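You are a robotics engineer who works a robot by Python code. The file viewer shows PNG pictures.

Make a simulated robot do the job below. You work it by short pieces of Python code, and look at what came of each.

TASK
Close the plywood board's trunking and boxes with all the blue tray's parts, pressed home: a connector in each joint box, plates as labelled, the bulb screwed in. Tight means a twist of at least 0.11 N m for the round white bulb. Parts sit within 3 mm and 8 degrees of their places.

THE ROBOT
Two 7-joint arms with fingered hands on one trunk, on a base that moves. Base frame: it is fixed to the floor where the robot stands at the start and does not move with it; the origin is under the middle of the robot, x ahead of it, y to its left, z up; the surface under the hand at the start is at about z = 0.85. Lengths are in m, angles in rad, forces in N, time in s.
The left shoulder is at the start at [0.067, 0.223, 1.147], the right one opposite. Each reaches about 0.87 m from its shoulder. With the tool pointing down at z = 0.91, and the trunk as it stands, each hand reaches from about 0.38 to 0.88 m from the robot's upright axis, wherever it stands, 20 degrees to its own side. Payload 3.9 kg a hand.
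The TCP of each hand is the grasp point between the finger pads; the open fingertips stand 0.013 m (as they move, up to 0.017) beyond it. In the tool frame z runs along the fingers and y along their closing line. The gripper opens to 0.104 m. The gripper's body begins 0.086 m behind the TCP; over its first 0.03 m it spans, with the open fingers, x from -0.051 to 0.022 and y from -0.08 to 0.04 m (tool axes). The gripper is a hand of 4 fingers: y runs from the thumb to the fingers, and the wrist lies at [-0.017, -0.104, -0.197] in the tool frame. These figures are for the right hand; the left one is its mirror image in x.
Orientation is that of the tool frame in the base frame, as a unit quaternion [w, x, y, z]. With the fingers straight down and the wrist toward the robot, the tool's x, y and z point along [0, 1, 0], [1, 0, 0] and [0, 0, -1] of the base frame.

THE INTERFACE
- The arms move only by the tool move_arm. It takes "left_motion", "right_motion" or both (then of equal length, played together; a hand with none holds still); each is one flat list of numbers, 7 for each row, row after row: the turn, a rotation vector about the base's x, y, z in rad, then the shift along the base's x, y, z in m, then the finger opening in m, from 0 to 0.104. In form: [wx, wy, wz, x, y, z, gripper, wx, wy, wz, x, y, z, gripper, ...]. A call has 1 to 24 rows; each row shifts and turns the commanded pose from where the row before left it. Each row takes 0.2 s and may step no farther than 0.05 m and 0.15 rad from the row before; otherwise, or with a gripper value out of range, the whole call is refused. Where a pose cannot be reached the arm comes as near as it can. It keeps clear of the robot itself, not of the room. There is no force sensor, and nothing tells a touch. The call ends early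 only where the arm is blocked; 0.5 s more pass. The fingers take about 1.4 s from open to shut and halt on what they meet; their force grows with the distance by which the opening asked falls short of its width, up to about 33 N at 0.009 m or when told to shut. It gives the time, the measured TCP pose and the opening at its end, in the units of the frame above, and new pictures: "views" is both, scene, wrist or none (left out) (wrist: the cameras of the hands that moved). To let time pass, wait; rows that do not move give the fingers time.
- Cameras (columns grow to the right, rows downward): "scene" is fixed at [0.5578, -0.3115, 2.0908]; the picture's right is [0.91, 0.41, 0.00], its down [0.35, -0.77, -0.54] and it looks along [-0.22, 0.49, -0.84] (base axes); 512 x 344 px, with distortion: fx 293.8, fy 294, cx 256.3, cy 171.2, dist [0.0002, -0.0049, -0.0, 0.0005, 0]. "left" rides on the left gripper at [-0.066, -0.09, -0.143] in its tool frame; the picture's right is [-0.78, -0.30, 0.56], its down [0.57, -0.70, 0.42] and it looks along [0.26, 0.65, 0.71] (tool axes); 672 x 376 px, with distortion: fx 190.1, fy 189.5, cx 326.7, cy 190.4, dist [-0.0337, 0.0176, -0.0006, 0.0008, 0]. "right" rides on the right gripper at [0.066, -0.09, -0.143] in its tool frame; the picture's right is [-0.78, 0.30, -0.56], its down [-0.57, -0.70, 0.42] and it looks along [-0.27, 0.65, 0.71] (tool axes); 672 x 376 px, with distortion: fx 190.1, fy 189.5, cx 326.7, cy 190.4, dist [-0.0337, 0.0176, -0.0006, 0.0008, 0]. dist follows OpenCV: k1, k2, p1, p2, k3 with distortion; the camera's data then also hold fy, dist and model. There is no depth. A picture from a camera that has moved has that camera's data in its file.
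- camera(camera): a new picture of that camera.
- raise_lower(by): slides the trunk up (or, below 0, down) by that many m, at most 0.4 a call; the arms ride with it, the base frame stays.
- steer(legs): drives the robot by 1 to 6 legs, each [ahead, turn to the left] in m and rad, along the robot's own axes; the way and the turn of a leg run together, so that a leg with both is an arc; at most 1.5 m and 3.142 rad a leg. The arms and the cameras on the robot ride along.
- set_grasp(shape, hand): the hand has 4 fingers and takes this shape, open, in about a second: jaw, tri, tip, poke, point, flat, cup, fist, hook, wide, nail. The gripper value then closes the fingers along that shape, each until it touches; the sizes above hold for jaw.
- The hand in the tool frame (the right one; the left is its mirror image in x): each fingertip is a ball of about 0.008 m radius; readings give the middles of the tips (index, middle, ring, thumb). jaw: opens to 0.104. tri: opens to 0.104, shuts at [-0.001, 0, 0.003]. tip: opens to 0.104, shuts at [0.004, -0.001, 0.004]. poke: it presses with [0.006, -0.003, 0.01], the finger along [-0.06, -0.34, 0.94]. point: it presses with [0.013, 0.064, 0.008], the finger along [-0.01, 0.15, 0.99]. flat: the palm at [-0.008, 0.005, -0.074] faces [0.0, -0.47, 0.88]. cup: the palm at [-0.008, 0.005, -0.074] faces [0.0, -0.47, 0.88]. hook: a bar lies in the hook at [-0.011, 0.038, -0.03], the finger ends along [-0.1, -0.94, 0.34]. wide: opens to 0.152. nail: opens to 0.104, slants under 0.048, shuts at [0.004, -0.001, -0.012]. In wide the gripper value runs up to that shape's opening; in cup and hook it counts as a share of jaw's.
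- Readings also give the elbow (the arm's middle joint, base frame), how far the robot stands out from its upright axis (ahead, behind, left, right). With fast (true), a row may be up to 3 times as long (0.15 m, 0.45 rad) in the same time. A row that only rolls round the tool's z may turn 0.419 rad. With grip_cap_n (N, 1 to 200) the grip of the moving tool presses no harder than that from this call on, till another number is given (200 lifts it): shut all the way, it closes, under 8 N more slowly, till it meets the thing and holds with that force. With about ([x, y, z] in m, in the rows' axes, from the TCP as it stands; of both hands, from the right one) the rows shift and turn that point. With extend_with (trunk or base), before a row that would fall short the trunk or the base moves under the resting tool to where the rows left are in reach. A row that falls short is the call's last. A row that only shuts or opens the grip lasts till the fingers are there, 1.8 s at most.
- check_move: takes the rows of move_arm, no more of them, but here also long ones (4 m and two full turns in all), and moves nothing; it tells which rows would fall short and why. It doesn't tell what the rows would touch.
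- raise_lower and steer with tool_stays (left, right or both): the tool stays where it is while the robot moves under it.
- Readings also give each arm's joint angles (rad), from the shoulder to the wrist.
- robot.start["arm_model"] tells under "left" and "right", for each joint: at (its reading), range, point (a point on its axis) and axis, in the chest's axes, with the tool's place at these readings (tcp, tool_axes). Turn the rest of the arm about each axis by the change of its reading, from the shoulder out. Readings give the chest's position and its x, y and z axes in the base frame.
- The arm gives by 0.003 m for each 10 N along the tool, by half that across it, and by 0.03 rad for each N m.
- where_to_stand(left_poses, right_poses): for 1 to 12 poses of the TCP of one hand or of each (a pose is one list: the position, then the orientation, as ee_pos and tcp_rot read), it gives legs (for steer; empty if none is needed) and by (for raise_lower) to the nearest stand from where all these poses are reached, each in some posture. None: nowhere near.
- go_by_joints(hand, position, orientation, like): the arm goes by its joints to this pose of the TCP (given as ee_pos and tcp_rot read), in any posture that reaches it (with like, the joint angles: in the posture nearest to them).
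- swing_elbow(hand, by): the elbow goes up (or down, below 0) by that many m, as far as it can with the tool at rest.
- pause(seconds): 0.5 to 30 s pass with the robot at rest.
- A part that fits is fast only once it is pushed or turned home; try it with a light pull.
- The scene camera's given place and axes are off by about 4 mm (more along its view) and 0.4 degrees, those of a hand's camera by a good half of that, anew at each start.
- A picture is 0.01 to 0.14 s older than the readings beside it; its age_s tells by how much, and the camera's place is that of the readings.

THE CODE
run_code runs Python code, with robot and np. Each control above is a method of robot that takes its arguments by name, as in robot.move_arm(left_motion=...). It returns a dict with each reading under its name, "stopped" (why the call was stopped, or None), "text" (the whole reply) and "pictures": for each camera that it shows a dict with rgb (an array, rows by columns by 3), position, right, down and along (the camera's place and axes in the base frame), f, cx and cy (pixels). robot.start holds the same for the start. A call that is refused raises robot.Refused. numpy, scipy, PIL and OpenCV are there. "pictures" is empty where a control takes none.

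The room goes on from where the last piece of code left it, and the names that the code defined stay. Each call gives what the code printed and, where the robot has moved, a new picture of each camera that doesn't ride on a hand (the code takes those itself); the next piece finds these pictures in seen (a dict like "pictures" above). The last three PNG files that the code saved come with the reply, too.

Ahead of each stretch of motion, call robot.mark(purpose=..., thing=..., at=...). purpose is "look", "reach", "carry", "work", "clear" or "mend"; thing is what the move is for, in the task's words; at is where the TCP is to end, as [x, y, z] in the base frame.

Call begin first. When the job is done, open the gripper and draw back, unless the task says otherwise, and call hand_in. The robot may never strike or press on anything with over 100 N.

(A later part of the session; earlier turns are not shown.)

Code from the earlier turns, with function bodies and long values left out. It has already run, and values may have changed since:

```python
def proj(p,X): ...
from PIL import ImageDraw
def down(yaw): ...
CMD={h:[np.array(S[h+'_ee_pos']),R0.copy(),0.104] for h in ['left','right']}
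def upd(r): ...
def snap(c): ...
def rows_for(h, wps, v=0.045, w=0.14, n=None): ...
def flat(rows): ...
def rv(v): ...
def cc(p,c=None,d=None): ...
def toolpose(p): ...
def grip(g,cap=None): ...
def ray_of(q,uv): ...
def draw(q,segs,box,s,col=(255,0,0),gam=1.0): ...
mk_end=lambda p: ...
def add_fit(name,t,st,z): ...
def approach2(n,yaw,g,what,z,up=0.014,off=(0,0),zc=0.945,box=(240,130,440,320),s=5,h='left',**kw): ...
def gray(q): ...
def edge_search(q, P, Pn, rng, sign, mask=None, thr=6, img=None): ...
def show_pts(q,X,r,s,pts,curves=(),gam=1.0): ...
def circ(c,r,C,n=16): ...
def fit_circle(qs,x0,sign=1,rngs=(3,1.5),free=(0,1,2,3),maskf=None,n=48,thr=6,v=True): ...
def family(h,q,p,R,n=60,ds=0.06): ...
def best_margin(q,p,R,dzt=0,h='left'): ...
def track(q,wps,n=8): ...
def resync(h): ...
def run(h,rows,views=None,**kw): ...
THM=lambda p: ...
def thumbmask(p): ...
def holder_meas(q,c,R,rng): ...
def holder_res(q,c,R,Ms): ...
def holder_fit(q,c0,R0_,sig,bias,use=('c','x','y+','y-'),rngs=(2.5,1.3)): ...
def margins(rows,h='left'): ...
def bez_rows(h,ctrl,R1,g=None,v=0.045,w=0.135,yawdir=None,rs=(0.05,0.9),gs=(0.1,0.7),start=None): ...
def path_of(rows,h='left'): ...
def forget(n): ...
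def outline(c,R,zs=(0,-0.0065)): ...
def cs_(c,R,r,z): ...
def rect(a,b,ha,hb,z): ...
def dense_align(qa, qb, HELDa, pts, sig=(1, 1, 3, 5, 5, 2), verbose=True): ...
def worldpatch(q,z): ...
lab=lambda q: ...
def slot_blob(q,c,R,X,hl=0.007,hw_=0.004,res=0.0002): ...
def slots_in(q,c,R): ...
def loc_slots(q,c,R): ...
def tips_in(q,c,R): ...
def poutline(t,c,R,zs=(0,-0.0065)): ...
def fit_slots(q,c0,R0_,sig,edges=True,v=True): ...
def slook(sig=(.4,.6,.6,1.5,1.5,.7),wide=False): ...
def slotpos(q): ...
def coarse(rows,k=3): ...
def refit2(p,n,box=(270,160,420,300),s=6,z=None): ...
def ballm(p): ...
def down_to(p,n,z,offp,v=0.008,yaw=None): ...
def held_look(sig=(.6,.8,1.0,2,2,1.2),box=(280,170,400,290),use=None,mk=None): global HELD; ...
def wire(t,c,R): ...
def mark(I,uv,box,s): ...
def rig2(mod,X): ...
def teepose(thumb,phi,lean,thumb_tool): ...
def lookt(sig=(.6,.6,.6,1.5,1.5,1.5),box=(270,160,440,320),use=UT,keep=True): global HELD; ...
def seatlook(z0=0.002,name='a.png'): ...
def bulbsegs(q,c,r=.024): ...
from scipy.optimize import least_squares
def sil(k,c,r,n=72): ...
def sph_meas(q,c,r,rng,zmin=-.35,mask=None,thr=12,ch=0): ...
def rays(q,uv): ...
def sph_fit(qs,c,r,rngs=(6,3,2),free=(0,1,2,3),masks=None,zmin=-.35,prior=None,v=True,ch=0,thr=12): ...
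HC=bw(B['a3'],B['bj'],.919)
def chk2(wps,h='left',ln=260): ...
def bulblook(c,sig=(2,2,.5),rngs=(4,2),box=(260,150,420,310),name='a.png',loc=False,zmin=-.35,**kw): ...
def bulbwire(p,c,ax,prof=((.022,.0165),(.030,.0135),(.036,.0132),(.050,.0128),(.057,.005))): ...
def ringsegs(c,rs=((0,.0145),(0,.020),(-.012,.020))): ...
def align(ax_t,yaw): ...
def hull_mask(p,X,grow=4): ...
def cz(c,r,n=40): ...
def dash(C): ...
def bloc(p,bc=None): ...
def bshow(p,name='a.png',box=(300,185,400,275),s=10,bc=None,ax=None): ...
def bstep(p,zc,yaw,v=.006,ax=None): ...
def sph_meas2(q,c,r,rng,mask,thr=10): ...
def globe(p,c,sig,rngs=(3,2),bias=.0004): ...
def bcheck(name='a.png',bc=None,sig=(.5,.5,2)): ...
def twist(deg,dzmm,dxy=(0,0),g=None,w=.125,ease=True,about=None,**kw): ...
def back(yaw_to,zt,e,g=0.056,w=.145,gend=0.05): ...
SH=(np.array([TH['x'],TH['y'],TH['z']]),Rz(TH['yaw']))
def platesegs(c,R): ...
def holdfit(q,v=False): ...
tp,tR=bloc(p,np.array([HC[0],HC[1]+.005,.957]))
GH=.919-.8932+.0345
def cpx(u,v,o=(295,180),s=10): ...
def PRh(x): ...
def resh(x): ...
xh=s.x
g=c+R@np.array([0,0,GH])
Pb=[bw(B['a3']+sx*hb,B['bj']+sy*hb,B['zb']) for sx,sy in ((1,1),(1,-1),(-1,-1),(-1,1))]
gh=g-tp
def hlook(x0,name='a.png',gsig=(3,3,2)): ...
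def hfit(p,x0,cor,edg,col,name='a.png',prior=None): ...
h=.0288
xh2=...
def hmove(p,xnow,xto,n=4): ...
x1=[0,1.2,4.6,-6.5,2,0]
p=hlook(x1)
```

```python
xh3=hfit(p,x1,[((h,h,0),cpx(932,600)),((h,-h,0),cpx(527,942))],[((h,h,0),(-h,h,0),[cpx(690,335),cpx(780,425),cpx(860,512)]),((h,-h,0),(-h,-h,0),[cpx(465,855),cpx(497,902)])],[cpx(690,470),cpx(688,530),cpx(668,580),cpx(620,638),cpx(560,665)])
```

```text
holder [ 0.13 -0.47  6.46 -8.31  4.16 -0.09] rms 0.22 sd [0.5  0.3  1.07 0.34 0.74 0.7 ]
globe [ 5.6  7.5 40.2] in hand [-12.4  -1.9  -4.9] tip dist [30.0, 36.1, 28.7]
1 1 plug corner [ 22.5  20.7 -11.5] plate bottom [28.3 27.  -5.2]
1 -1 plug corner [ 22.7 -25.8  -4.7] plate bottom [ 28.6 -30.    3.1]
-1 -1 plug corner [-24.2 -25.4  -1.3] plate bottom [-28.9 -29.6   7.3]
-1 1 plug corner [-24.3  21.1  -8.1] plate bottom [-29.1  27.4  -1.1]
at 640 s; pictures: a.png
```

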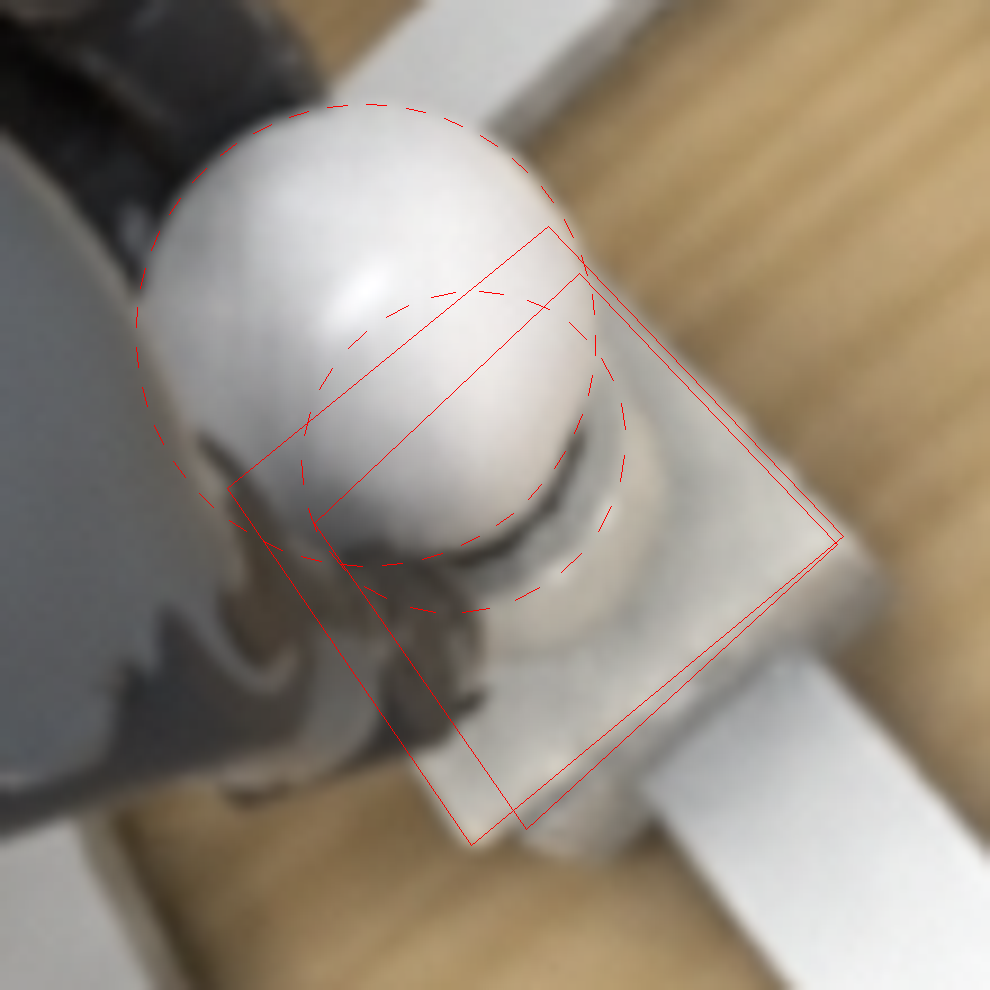

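```python
xn=xh3.copy(); xn[2]=5.6; x1=[0,1.6,4.0,-3.8,1.2,0]
hmove(p,xn,x1); p=hlook(x1)
```

```text
tool moves [-3.2 -1.8 -2.1] every row is in reach
left fin
left t=641.2 pos [ 0.414  -0.2549  0.9516] err mm [ 0.  0. -1.] rot err [-0.24 -0.45 -0.27] gap 0.0334 q [ 1.53  0.29 -1.47  1.18  2.13 -1.69 -1.86]
tool [ 0.4139 -0.2557  0.9512] vs cmd [-0.  -0.8 -1.3] [-0.34 -0.23  0.09] n 626 d [-0.01 -0.06 -0.03 -1.38  0.1  -0.18] gap 0.0334 [[-8.8, 26.2, 5.0], [11.1, 23.8, 4.5], [1.3, -25.9, 3.0]]
at 641 s; pictures: scene, a.png
```

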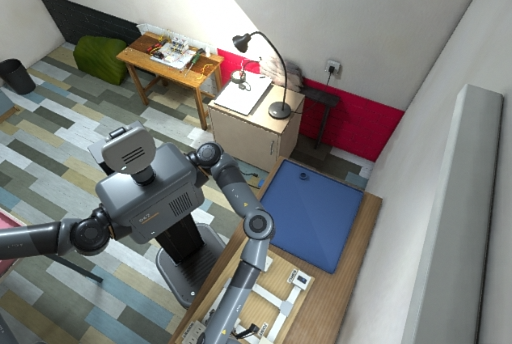

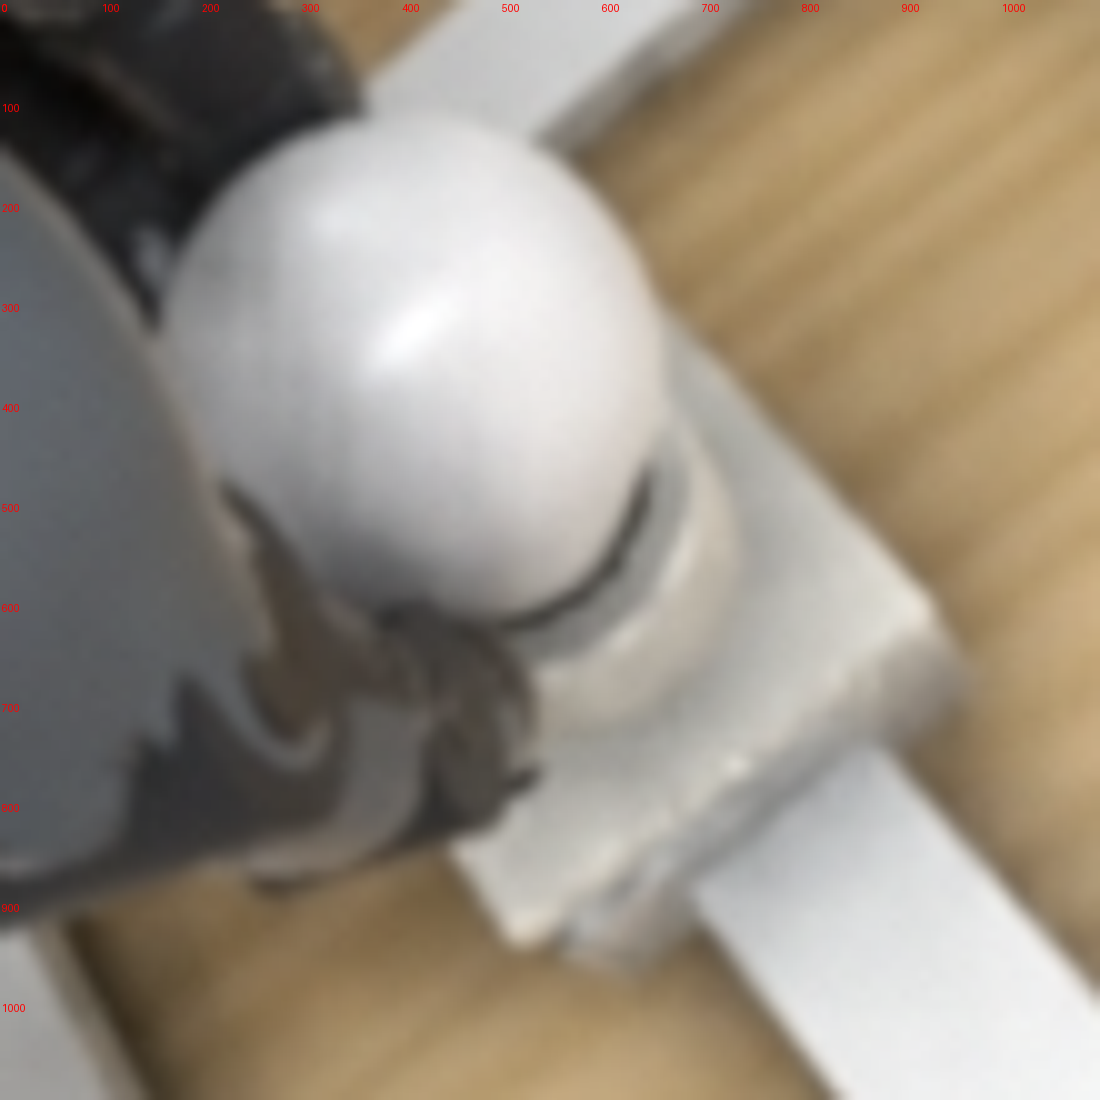

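```python
xh4=hfit(p,x1,[((h,h,0),cpx(932,606)),((h,-h,0),cpx(520,947))],[((h,h,0),(-h,h,0),[cpx(690,335),cpx(780,432),cpx(860,522)]),((h,-h,0),(-h,-h,0),[cpx(455,855),cpx(488,905)])],[cpx(692,470),cpx(690,530),cpx(668,582),cpx(620,640),cpx(560,667)])
```

```text
holder [-1.04  0.68  5.24 -4.27  1.73 -0.71] rms 0.22 sd [0.46 0.29 0.97 0.34 0.62 0.67]
globe [ 1.5  5.  39.5] in hand [-12.7  -2.6  -5.4] tip dist [30.8, 36.9, 28.5]
1 1 plug corner [ 22.3  22.8 -10.2] plate bottom [27.9 28.6 -3.2]
1 -1 plug corner [ 21.8 -24.   -6.7] plate bottom [ 27.3 -28.8   1.1]
-1 -1 plug corner [-25.2 -23.4  -5.3] plate bottom [-30.3 -28.1   2.8]
-1 1 plug corner [-24.7  23.5  -8.8] plate bottom [-29.7  29.4  -1.5]
at 641 s; pictures: a.png
```

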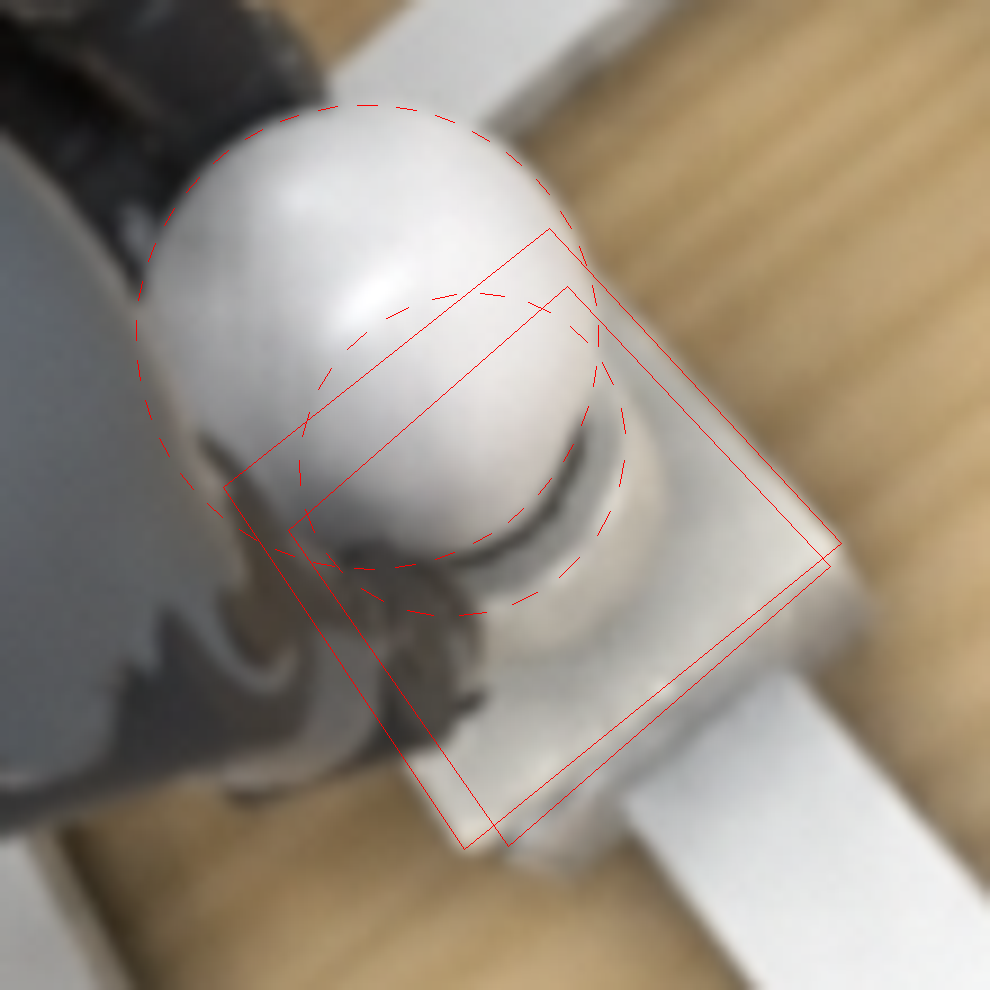

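```python
tp,tR=toolpose(p); xn=xh4.copy(); xn[2]=4.8; xn[0]=-1.2; c0,R0h=PRh(xn); wps=[]
for xt in ([0.1,.6,4.6,-3,1,0],[0.1,.4,3,-1.5,.4,0],[0.1,.2,1.2,-.5,0,0]):
    c1,R1h=PRh(np.array(xt,float)); dR=R1h@R0h.T; wps.append((CMD['left'][0]+c1+dR@(tp-c0)-tp,dR@CMD['left'][1],None))
rows=rows_for('left',wps,n=2); print(robot.check_move(left_motion=flat(rows))['text'][:30]); run('left',rows); p=hlook([0,0,1.5,0,0,0])
```

```text
every row is in reach
left fin
left t=642.9 pos [ 0.4152 -0.26    0.9489] err mm [ 2.  -1.1  0.6] rot err [-0.04 -0.45 -0.28] gap 0.0328 q [ 1.54  0.21 -1.48  1.09  2.11 -1.74 -1.82]
tool [ 0.4134 -0.2595  0.9479] vs cmd [ 0.2 -0.6 -0.4] [ 0.01 -0.44  0.01] n 611 d [-0.08 -0.02 -0.03 -0.11  0.63  0.1 ] gap 0.0328 [[-9.2, 25.9, 4.2], [11.1, 23.8, 4.5], [0.0, -26.2, 2.9]]
at 643 s; pictures: scene, a.png
```

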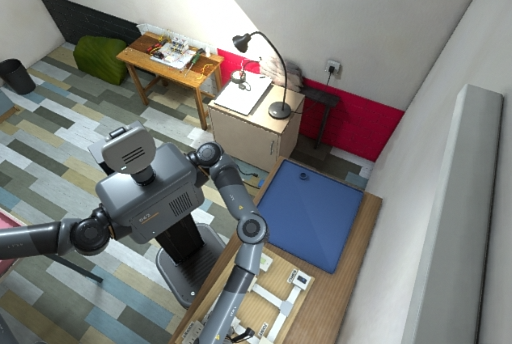

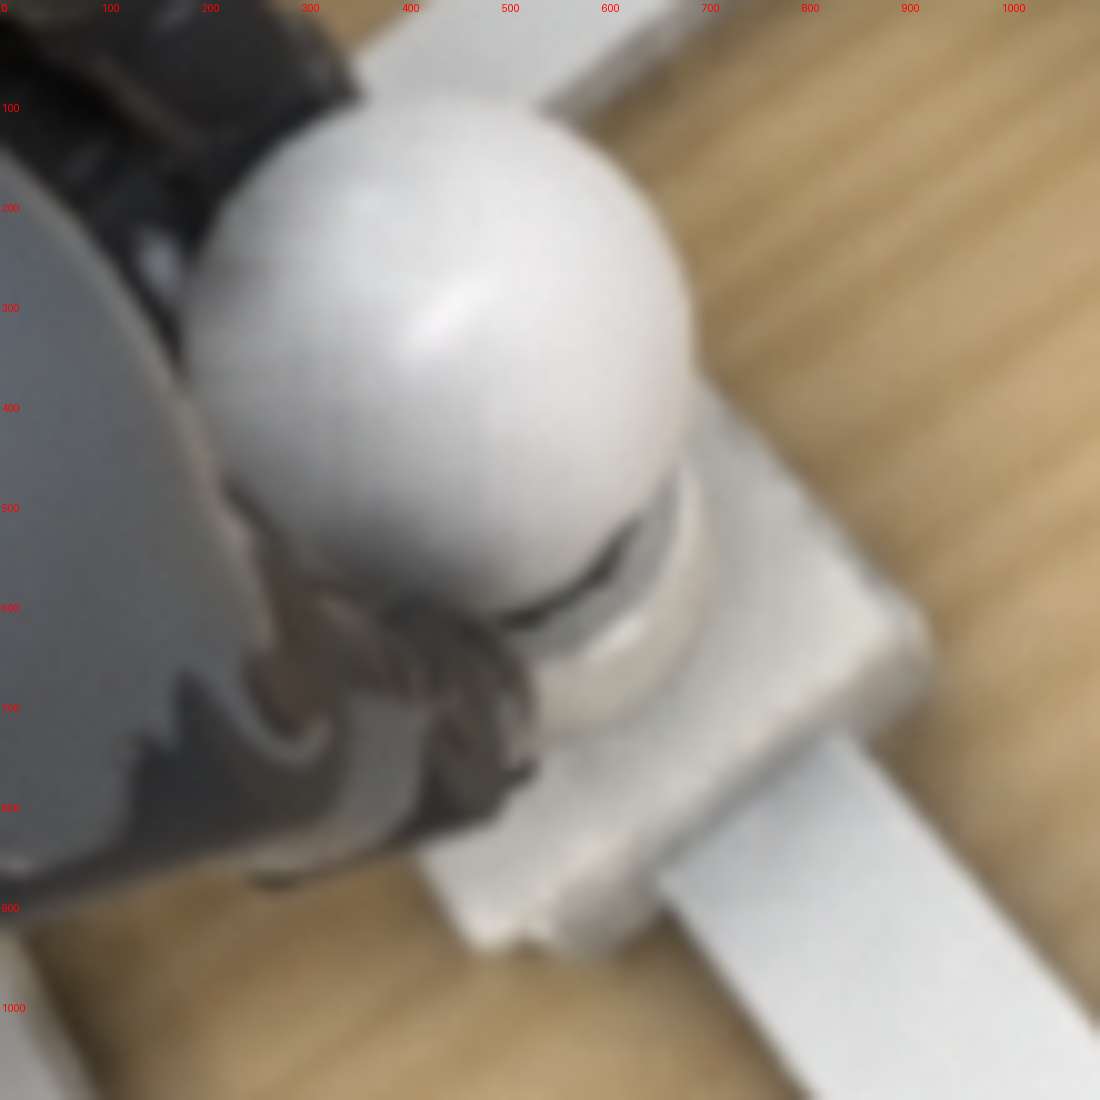

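```python
xh5=hfit(p,[0,-2,3,-5,0,0],[((h,h,0),cpx(892,622)),((h,-h,0),cpx(485,953))],[((h,h,0),(-h,h,0),[cpx(715,400),cpx(790,490),cpx(850,568)]),((h,-h,0),(-h,-h,0),[cpx(422,865),cpx(452,912)])],[cpx(682,490),cpx(678,540),cpx(655,592),cpx(610,640),cpx(560,665)])
```

```text
holder [-1.06 -2.91  2.8  -6.68  1.43  0.75] rms 0.27 sd [0.49 0.42 0.94 0.48 0.62 0.89]
globe [ 1.   4.  36.9] in hand [-15.7  -1.8  -4.5] tip dist [29.8, 38.2, 30.0]
1 1 plug corner [ 21.8  19.2 -13.4] plate bottom [27.2 25.4 -6.7]
1 -1 plug corner [ 22.5 -27.5  -8. ] plate bottom [ 28.  -31.8  -0.1]
-1 -1 plug corner [-24.5 -28.   -6.8] plate bottom [-29.6 -32.5   1.4]
-1 1 plug corner [-25.2  18.6 -12.2] plate bottom [-30.4  24.7  -5.3]
at 643 s; pictures: a.png
```

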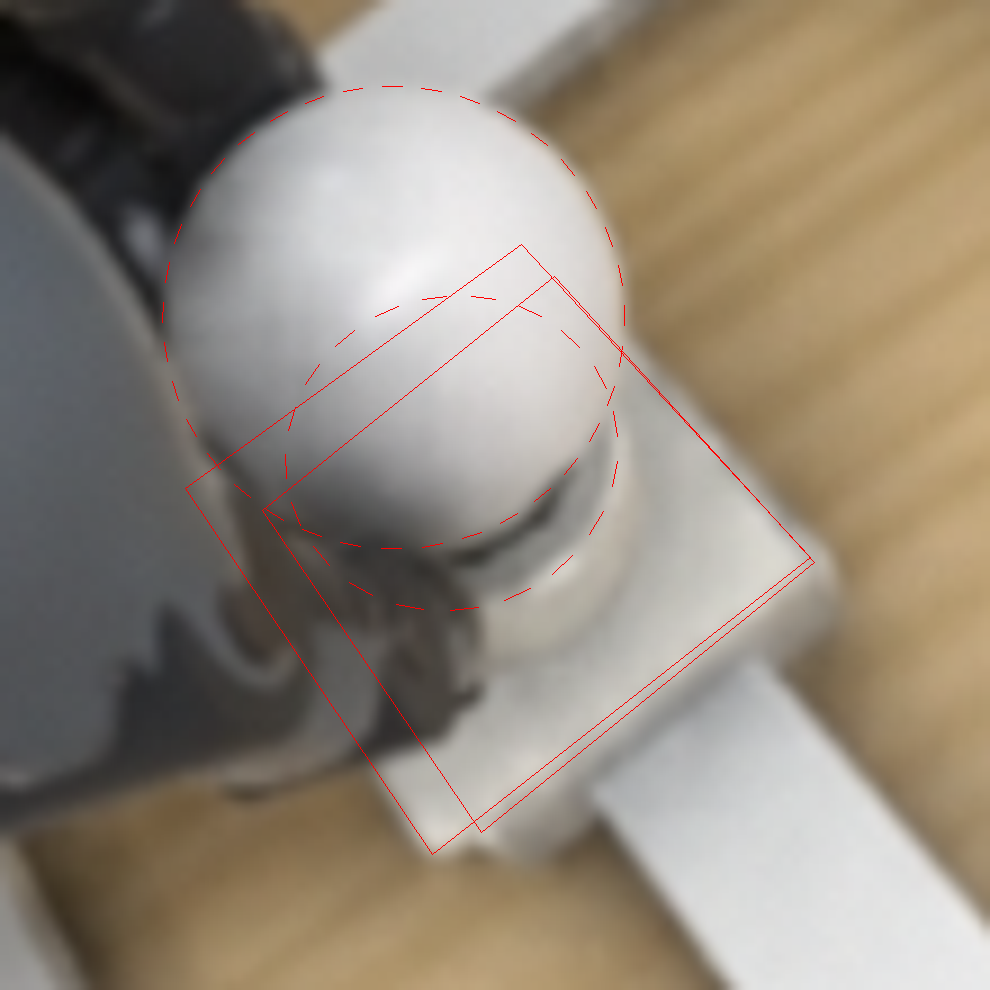

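```python
robot.mark(purpose='mend',thing='lamp holder',at=[float(HC[0]),float(HC[1]),1.0])
grip(0.064); p=hlook(xh5,'b.png')
xh6=hfit(p,xh5,[],[],[],name=None or 'c.png',prior=(1.5,1.5,.5,2,2,1))
```

```text
left t=644.0 pos [ 0.4152 -0.2601  0.949 ] err mm [ 2.  -1.2  0.7] rot err [-0.04 -0.45 -0.28] gap 0.0638 q [ 1.54  0.21 -1.48  1.09  2.11 -1.73 -1.82]
tool [ 0.4134 -0.2595  0.9479] vs cmd [ 0.2 -0.7 -0.4] [-0.03 -0.44  0.04] n 599 d [-0.08 -0.02 -0.04 -0.02  0.72  0.09] gap 0.0638 [[-9.5, 38.7, 4.1], [10.5, 39.0, 3.7], [-0.4, -40.4, 2.6]]
holder [-1.04 -2.92  2.81 -6.66  1.46  0.75] rms 0.16 sd [1.23 1.2  0.42 1.16 1.17 1.  ]
globe [ 1.   4.  36.9] in hand [-15.8  -1.8  -4.5] tip dist [41.9, 49.2, 42.1]
1 1 plug corner [ 21.8  19.2 -13.4] plate bottom [27.2 25.4 -6.7]
1 -1 plug corner [ 22.5 -27.5  -8. ] plate bottom [ 28.  -31.8  -0.1]
-1 -1 plug corner [-24.5 -28.   -6.8] plate bottom [-29.5 -32.5   1.4]
-1 1 plug corner [-25.2  18.6 -12.2] plate bottom [-30.4  24.7  -5.2]
at 644 s; pictures: scene, b.png, c.png
```

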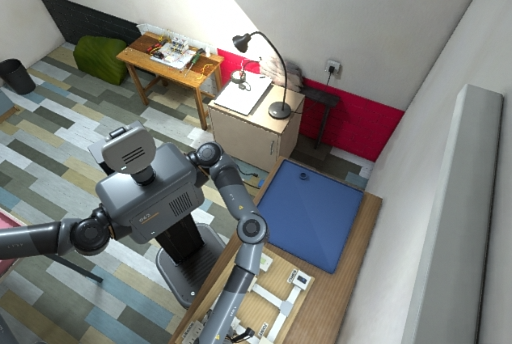

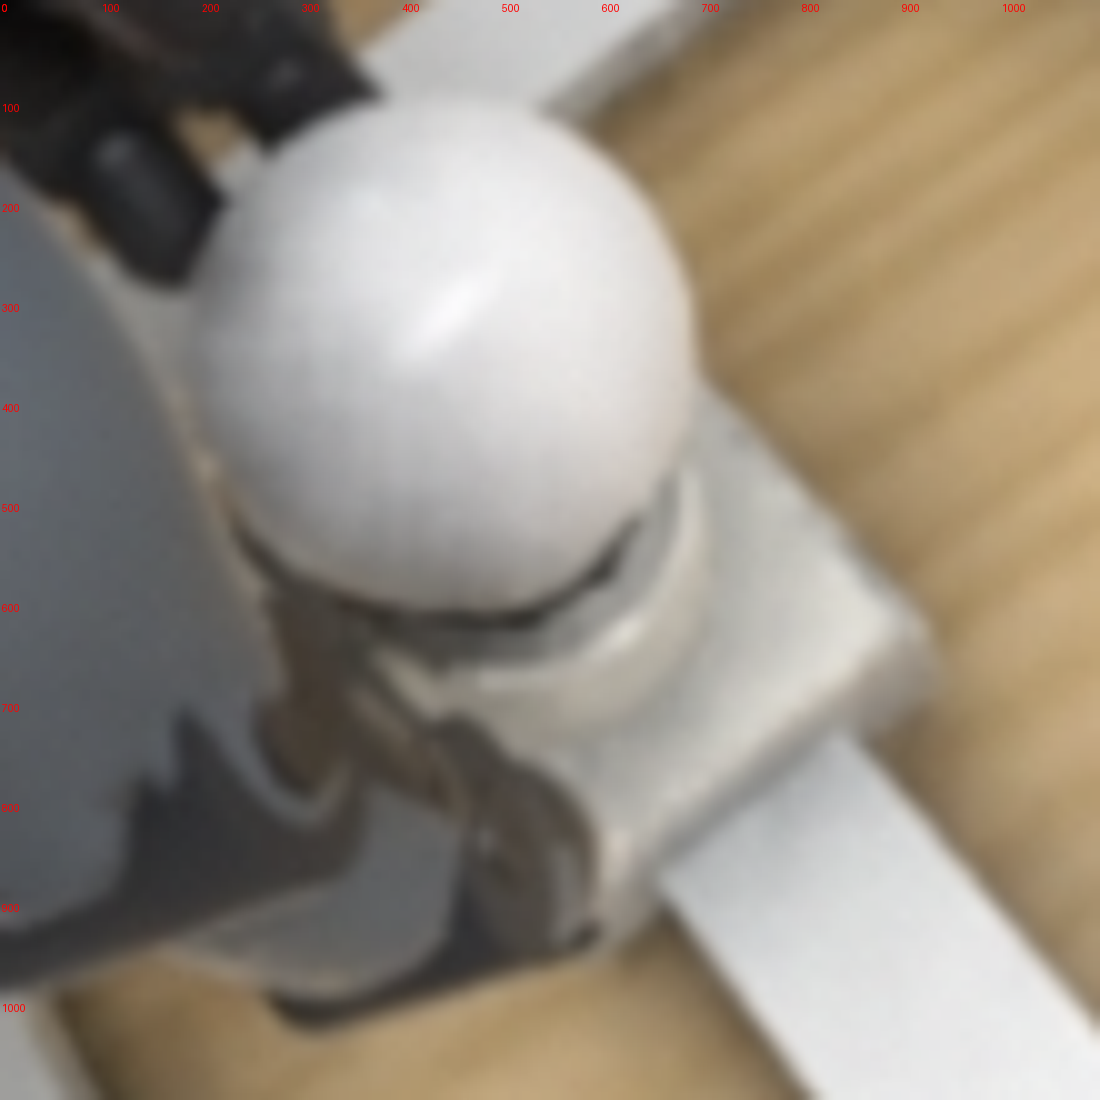

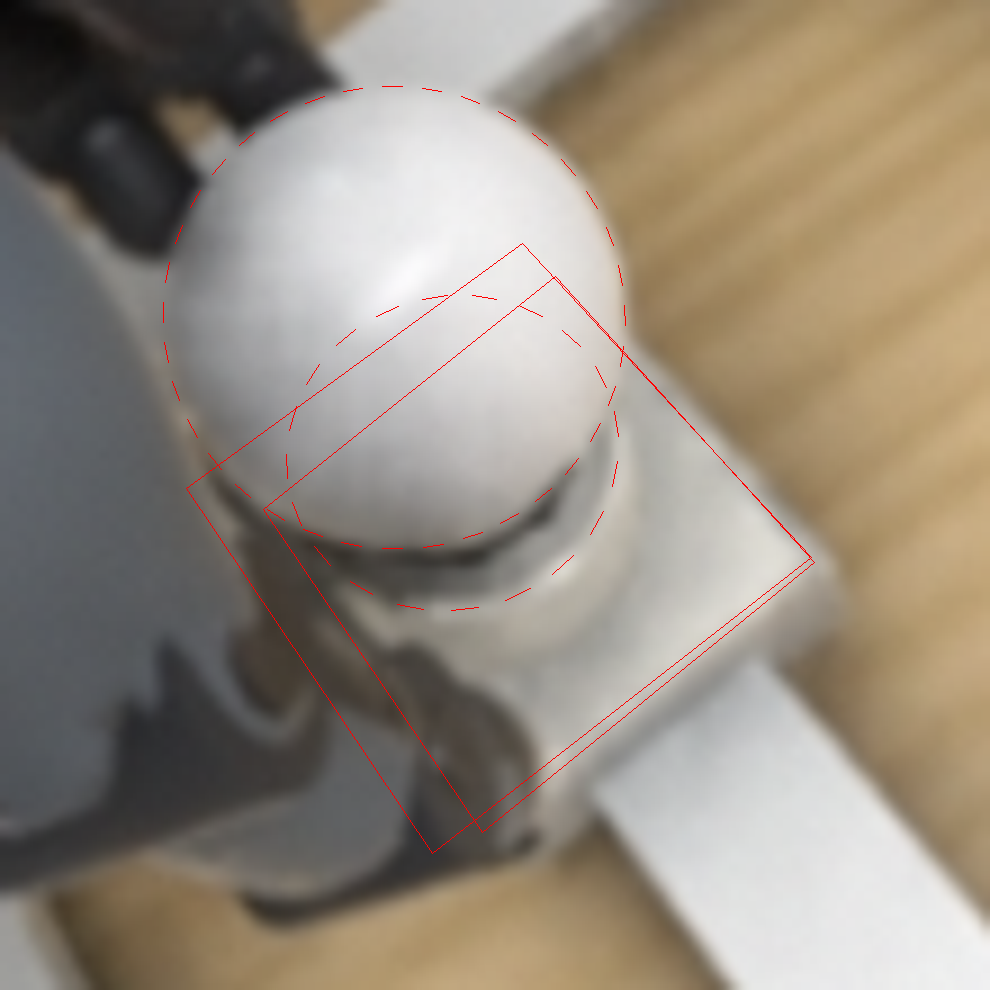

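```python
ch,Rh=PRh(xh6); G=ch+Rh@np.array([0,0,GH]); tiltR=SH[1]@rv(np.radians([xh6[3],xh6[4],0]))@SH[1].T
R1=tiltR@down(-88); BH=np.array([-.0047,-.0005,.0045]); gp=G-R1@BH; up=-R1[:,2]
e=np.array([-.0003,-.0015,-.0005])
rows=bez_rows('left',[gp+[0,0,.015],gp+up*.042-e],R1,g=0.08,yawdir=1,rs=(.15,1),gs=(0,.4)); print(len(rows),robot.check_move(left_motion=flat(np.vstack([rows,[[0,0,0,*(-up*.042),.08]]])))['text'][:60])
run('left',rows)
upd(robot.set_grasp(shape='tip',hand='left')); CMD['left'][2]=0.104
p=snap('left'); tp,tR=bloc(p,G); c1,n,sd=globe(p,G,(1.5,1.5,.7)); print((c1-HC)*1e3,n,sd)
k=cc(p); X,_=sil(k,c1,.0229); draw(p,platesegs(ch,Rh)+dash(X)+[(Pb[i-1],Pb[i]) for i in range(4)],(305,195,405,285),10).save('a.png')
```

```text
17 every row is in reach
left fingertips at the last pose, as n
left t=648.0 pos [ 0.4275 -0.2414  1.003 ] err mm [ 0.8 -1.2  0.6] rot err [0.39 0.29 0.16] gap 0.0807 q [ 2.4   0.57 -2.48  2.15  2.17  0.28  0.19]
tool [ 0.4271 -0.2408  1.0029] vs cmd [ 0.4 -0.5  0.5] [0.37 0.15 0.21] n 466 d [-0.04  0.02 -0.05  0.26  0.29  0.91] gap 0.0917 [[-12.0, 56.9, 3.5], [10.5, -3.5, -44.8], [0.4, -60.5, 0.6]]
[ 0.60470445  4.69088053 37.03577832] 55 0.28351766976587484
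at 649 s; pictures: scene, a.png
```

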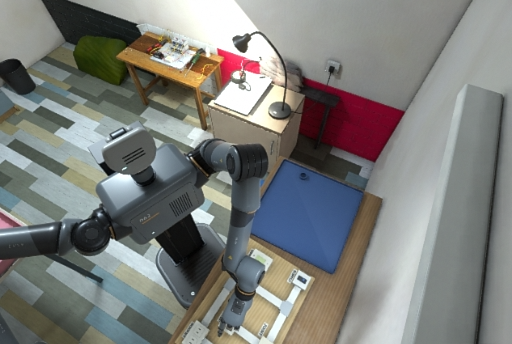

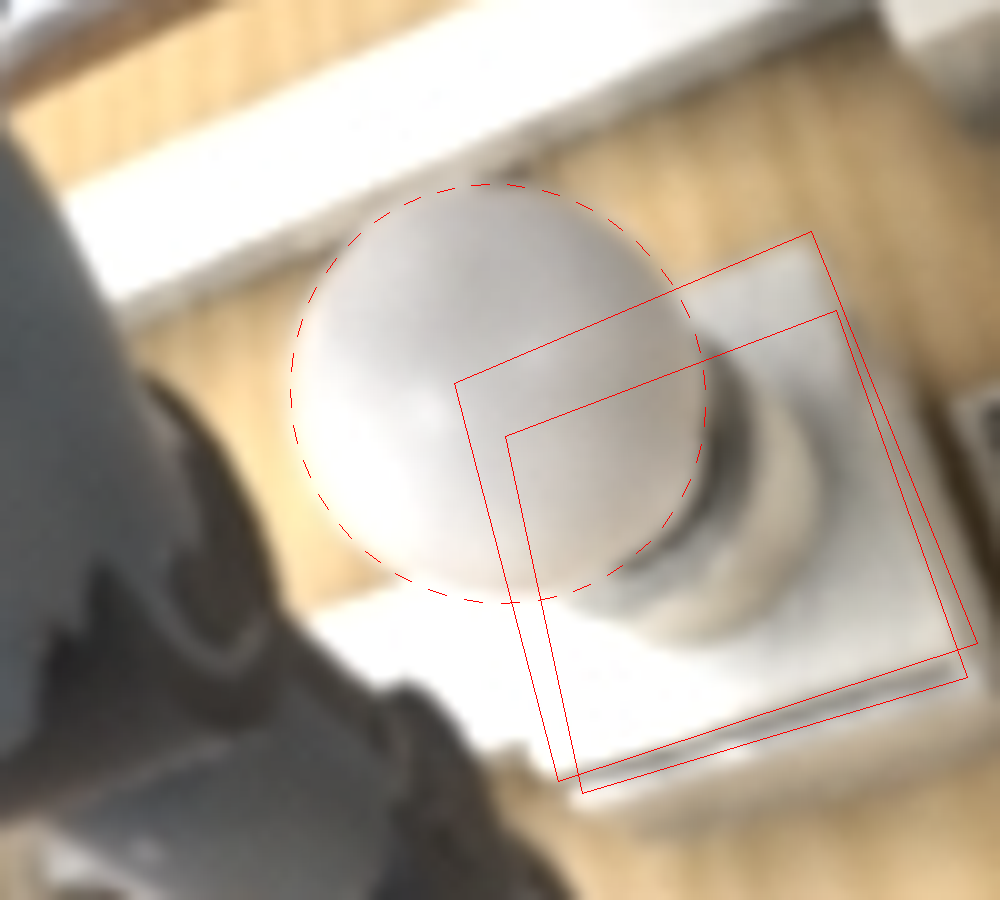

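```python
G=(G+c1)/2; G[2]=.919+.0370
d=G-tR@BH-tp; c0=CMD['left'][0].copy()
rows=rows_for('left',[(c0+d*.2,None,0.085),(c0+d*.5,None,0.07),(c0+d*.8,None,0.06),(c0+d*.95,None,0.055),(c0+d,None,0.052)],n=1); print(robot.check_move(left_motion=flat(rows))['text'][:60])
run('left',rows); upd(robot.pause(seconds=0.5))
def gl(G,sig=(1.5,1.5,.3),name='a.png',xh=None):
    p=snap('left'); tp,tR=bloc(p,G); c1,n,sd=globe(p,G,sig); p['ih']=tR.T@(c1-tp); print('globe',((c1-HC)*1e3).round(2),n,round(sd,2),'in hand',(p['ih']*1e3).round(2),'tipdist',[round(float(np.linalg.norm(tp+tR@p['tips'][i]-c1)*1e3),1) for i in (0,3)],'toolz',round((tp[2]-.919)*1e3,2))
    X,_=sil(cc(p),c1,.0229); I=draw(p,dash(X)[::2]+([] if xh is None else platesegs(*PRh(np.array(xh,float)))),(295,180,405,290),10); D=ImageDraw.Draw(I)
    for u in p['sm']: a=(u+.5-np.array([295,180]))*10; D.ellipse([a[0]-1,a[1]-1,a[0]+1,a[1]+1],fill=(0,200,0))
    I.save(name); return p
p=gl(G,xh=xh6)
```

```text
every row is in reach
left fingertips at the last pose, as n
left t=653.1 pos [ 0.4244 -0.2456  0.9594] err mm [ 0.3 -0.  -0.4] rot err [0.5  0.4  0.03] gap 0.0559 q [ 2.32  0.44 -2.5   2.09  2.28  0.39  0.12]
tool [ 0.424  -0.2462  0.9594] vs cmd [-0.1 -0.6 -0.4] [0.41 0.18 0.2 ] n 416 d [-0.03 -0.08 -0.06 -2.09 -1.37  1.82] gap 0.0521 [[-8.9, 33.0, 4.1], [11.1, -3.8, -46.1], [-0.3, -35.4, 2.4]]
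globe [ 0.22  4.53 36.95] 32 0.46 in hand [-4.84 -0.67  3.6 ] tipdist [33.9, 35.0] toolz 40.37
at 654 s; pictures: scene, a.png
```

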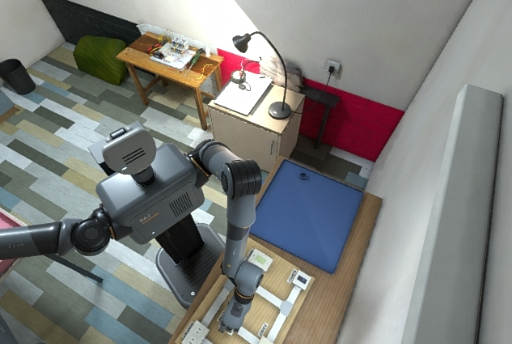

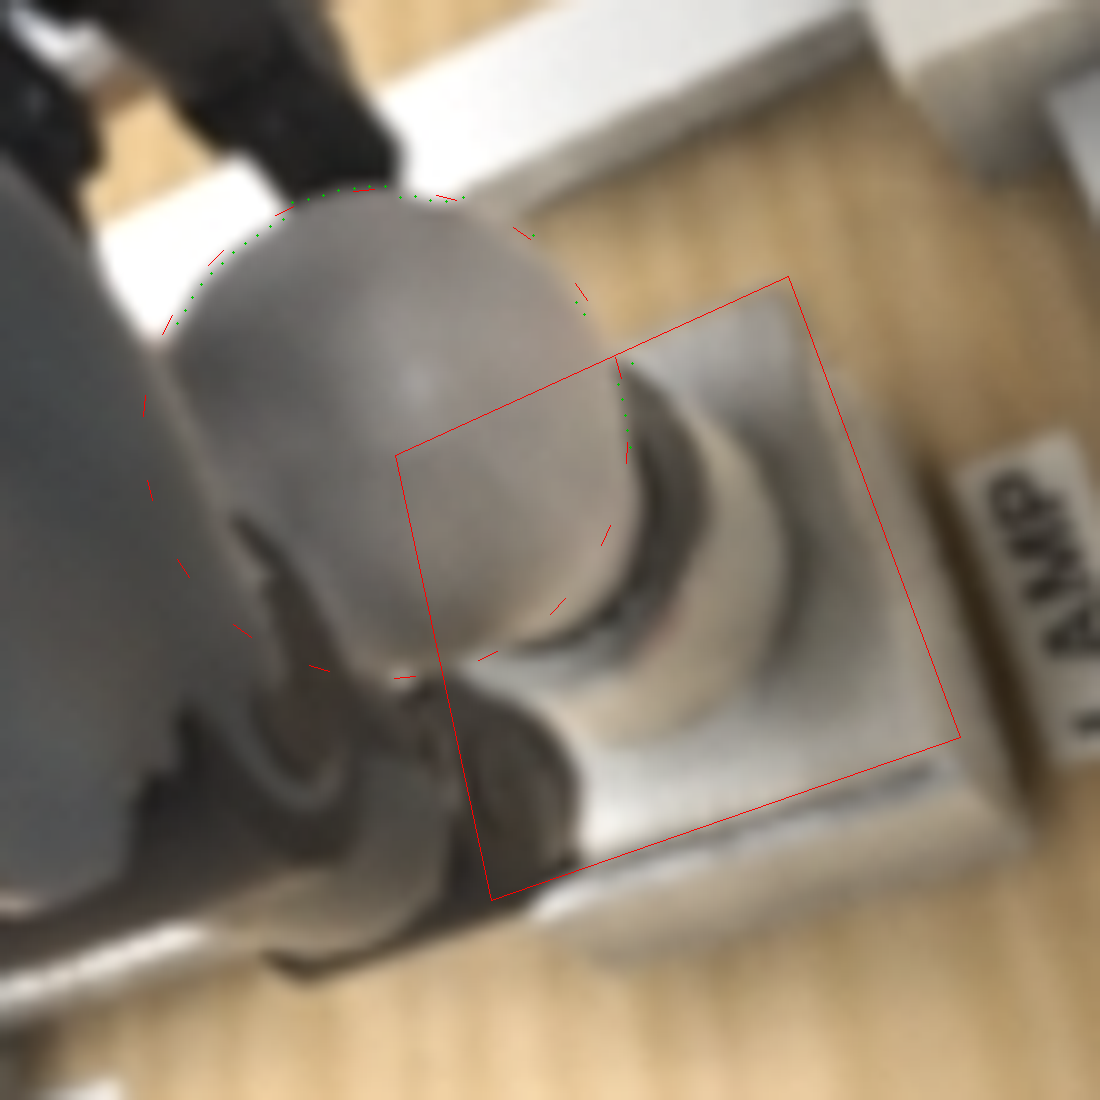

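```python
grip(0.03,10); p=gl(p['bc'],name='b.png',xh=xh6)
xa=np.array([-0.6,-2.9,2.8,-6.7,1.0,0.6]); x1=[0,2.2,3.6,-6.7,0.5,0]
hmove(p,xa,x1,n=4); c_,R_=PRh(np.array(x1,float)); p=gl(c_+R_@np.array([0,0,GH]),sig=(2,2,.5),xh=x1)
```

```text
left t=654.7 pos [ 0.4242 -0.2457  0.9596] err mm [ 0.1 -0.1 -0.2] rot err [0.61 0.41 0.03] gap 0.0407 q [ 2.33  0.44 -2.5   2.09  2.28  0.39  0.12]
tool [ 0.424  -0.2464  0.9594] vs cmd [-0.2 -0.8 -0.4] [0.38 0.19 0.27] n 415 d [-0.03 -0.07 -0.06 -2.06 -1.5   1.91] gap 0.0407 [[-8.4, 27.4, 3.9], [10.6, -3.3, -51.1], [1.5, -29.5, 3.8]]
globe [ 0.53  4.56 36.94] 31 0.53 in hand [-4.42 -0.93  3.59] tipdist [28.6, 29.2] toolz 40.38
tool moves [0.8 5.  0.8] every row is in reach
left fin
left t=655.9 pos [ 0.4248 -0.2425  0.9592] err mm [-0.1 -1.9 -1.4] rot err [0.69 0.33 0.18] gap 0.0406 q [ 2.31  0.48 -2.49  2.1   2.3   0.36  0.06]
tool [ 0.425  -0.2422  0.9599] vs cmd [ 0.1 -1.6 -0.7] [0.45 0.26 0.44] n 420 d [-0.08 -0.04 -0.06 -1.04  0.07 -0.63] gap 0.0406 [[-8.4, 27.4, 3.9], [11.0, -2.1, -56.4], [-0.4, -28.1, 2.9]]
globe [ 1.47  8.73 37.63] 33 0.48 in hand [-4.55 -0.83  3.39] tipdist [28.5, 27.6] toolz 40.9
at 656 s; pictures: scene, b.png, a.png
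```

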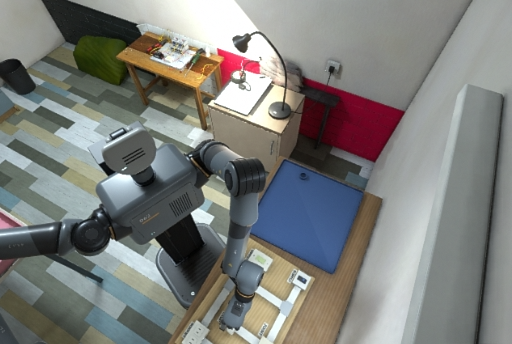

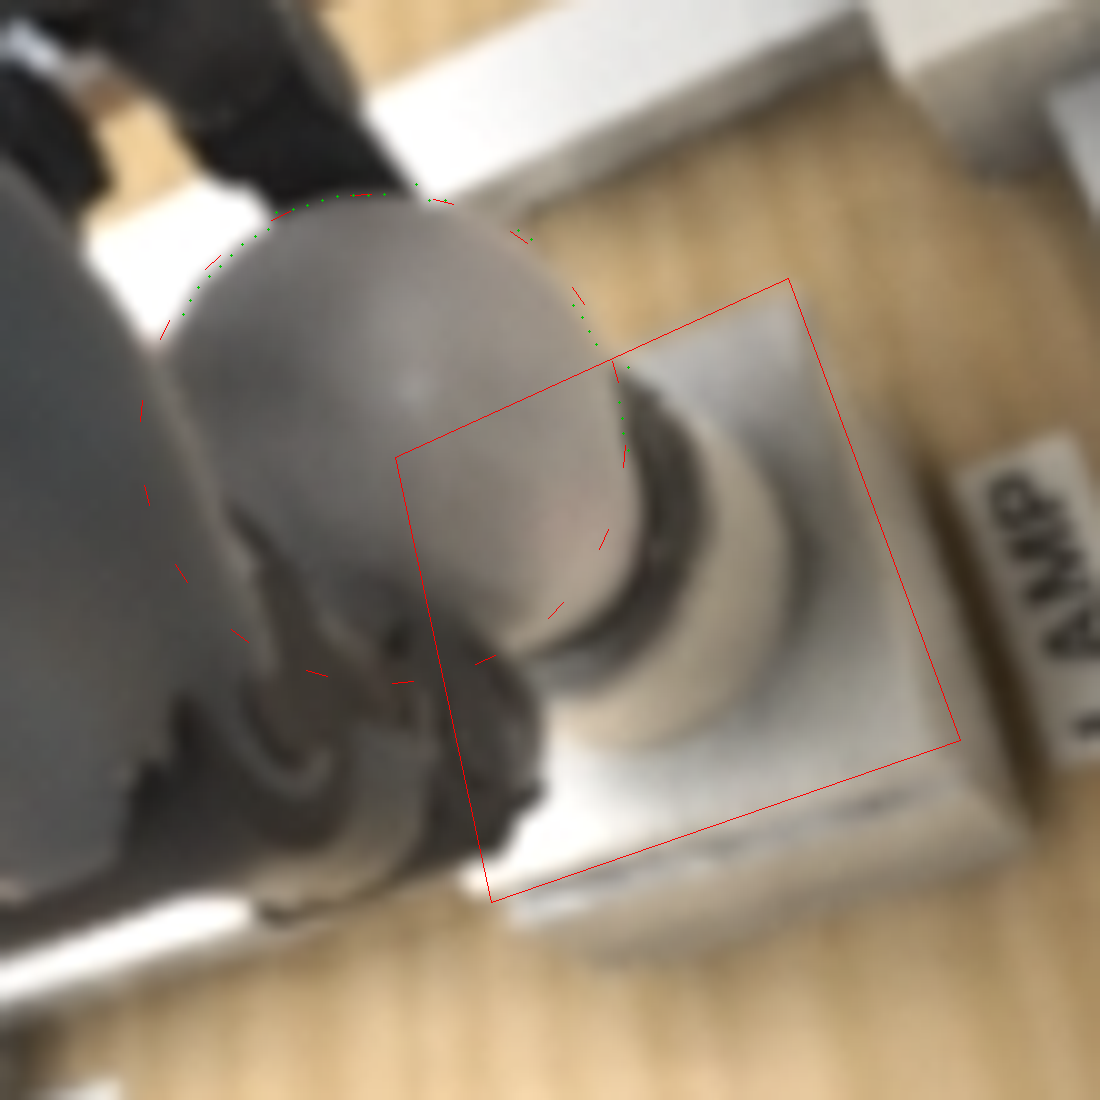

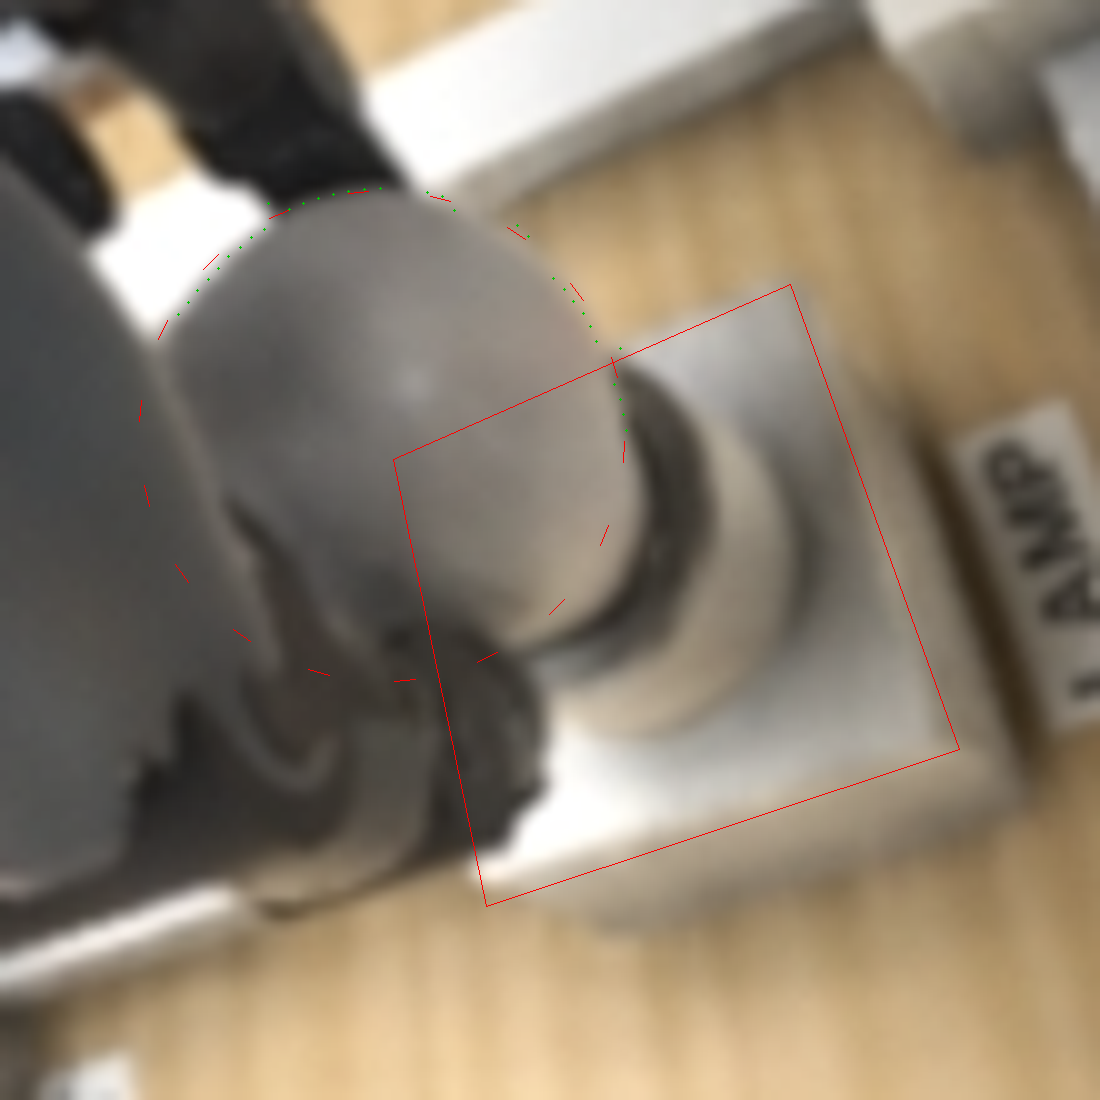

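```python
xa=np.array([0,1.5,3.6,-7.0,0.5,0]); x2=[0,1.2,0.9,0,0,0]
hmove(p,xa,x2,n=5); c_,R_=PRh(np.array([0,0.3,1,0,0,0.])); p=gl(c_+R_@np.array([0,0,GH]),sig=(2,2,.5),xh=[0,0,0,0,0,0])
```

```text
tool moves [-1.7 -7.9 -2.2] every row is in reach
left fin
left t=657.2 pos [ 0.4242 -0.2481  0.9583] err mm [ 1.   0.4 -0.1] rot err [0.27 0.26 0.06] gap 0.0406 q [ 2.35  0.4  -2.46  2.04  2.32  0.22  0.11]
tool [ 0.4237 -0.2501  0.9581] vs cmd [ 0.5 -1.6 -0.4] [0.2  0.05 0.26] n 445 d [-0.04 -0.02 -0.07 -0.53 -0.11  0.61] gap 0.0406 [[-8.4, 27.4, 3.9], [10.3, -1.4, -57.1], [-0.4, -28.1, 2.9]]
globe [ 0.4   0.79 35.59] 32 0.39 in hand [-4.46 -0.4   3.53] tipdist [28.1, 28.0] toolz 39.08
at 657 s; pictures: scene, a.png
```

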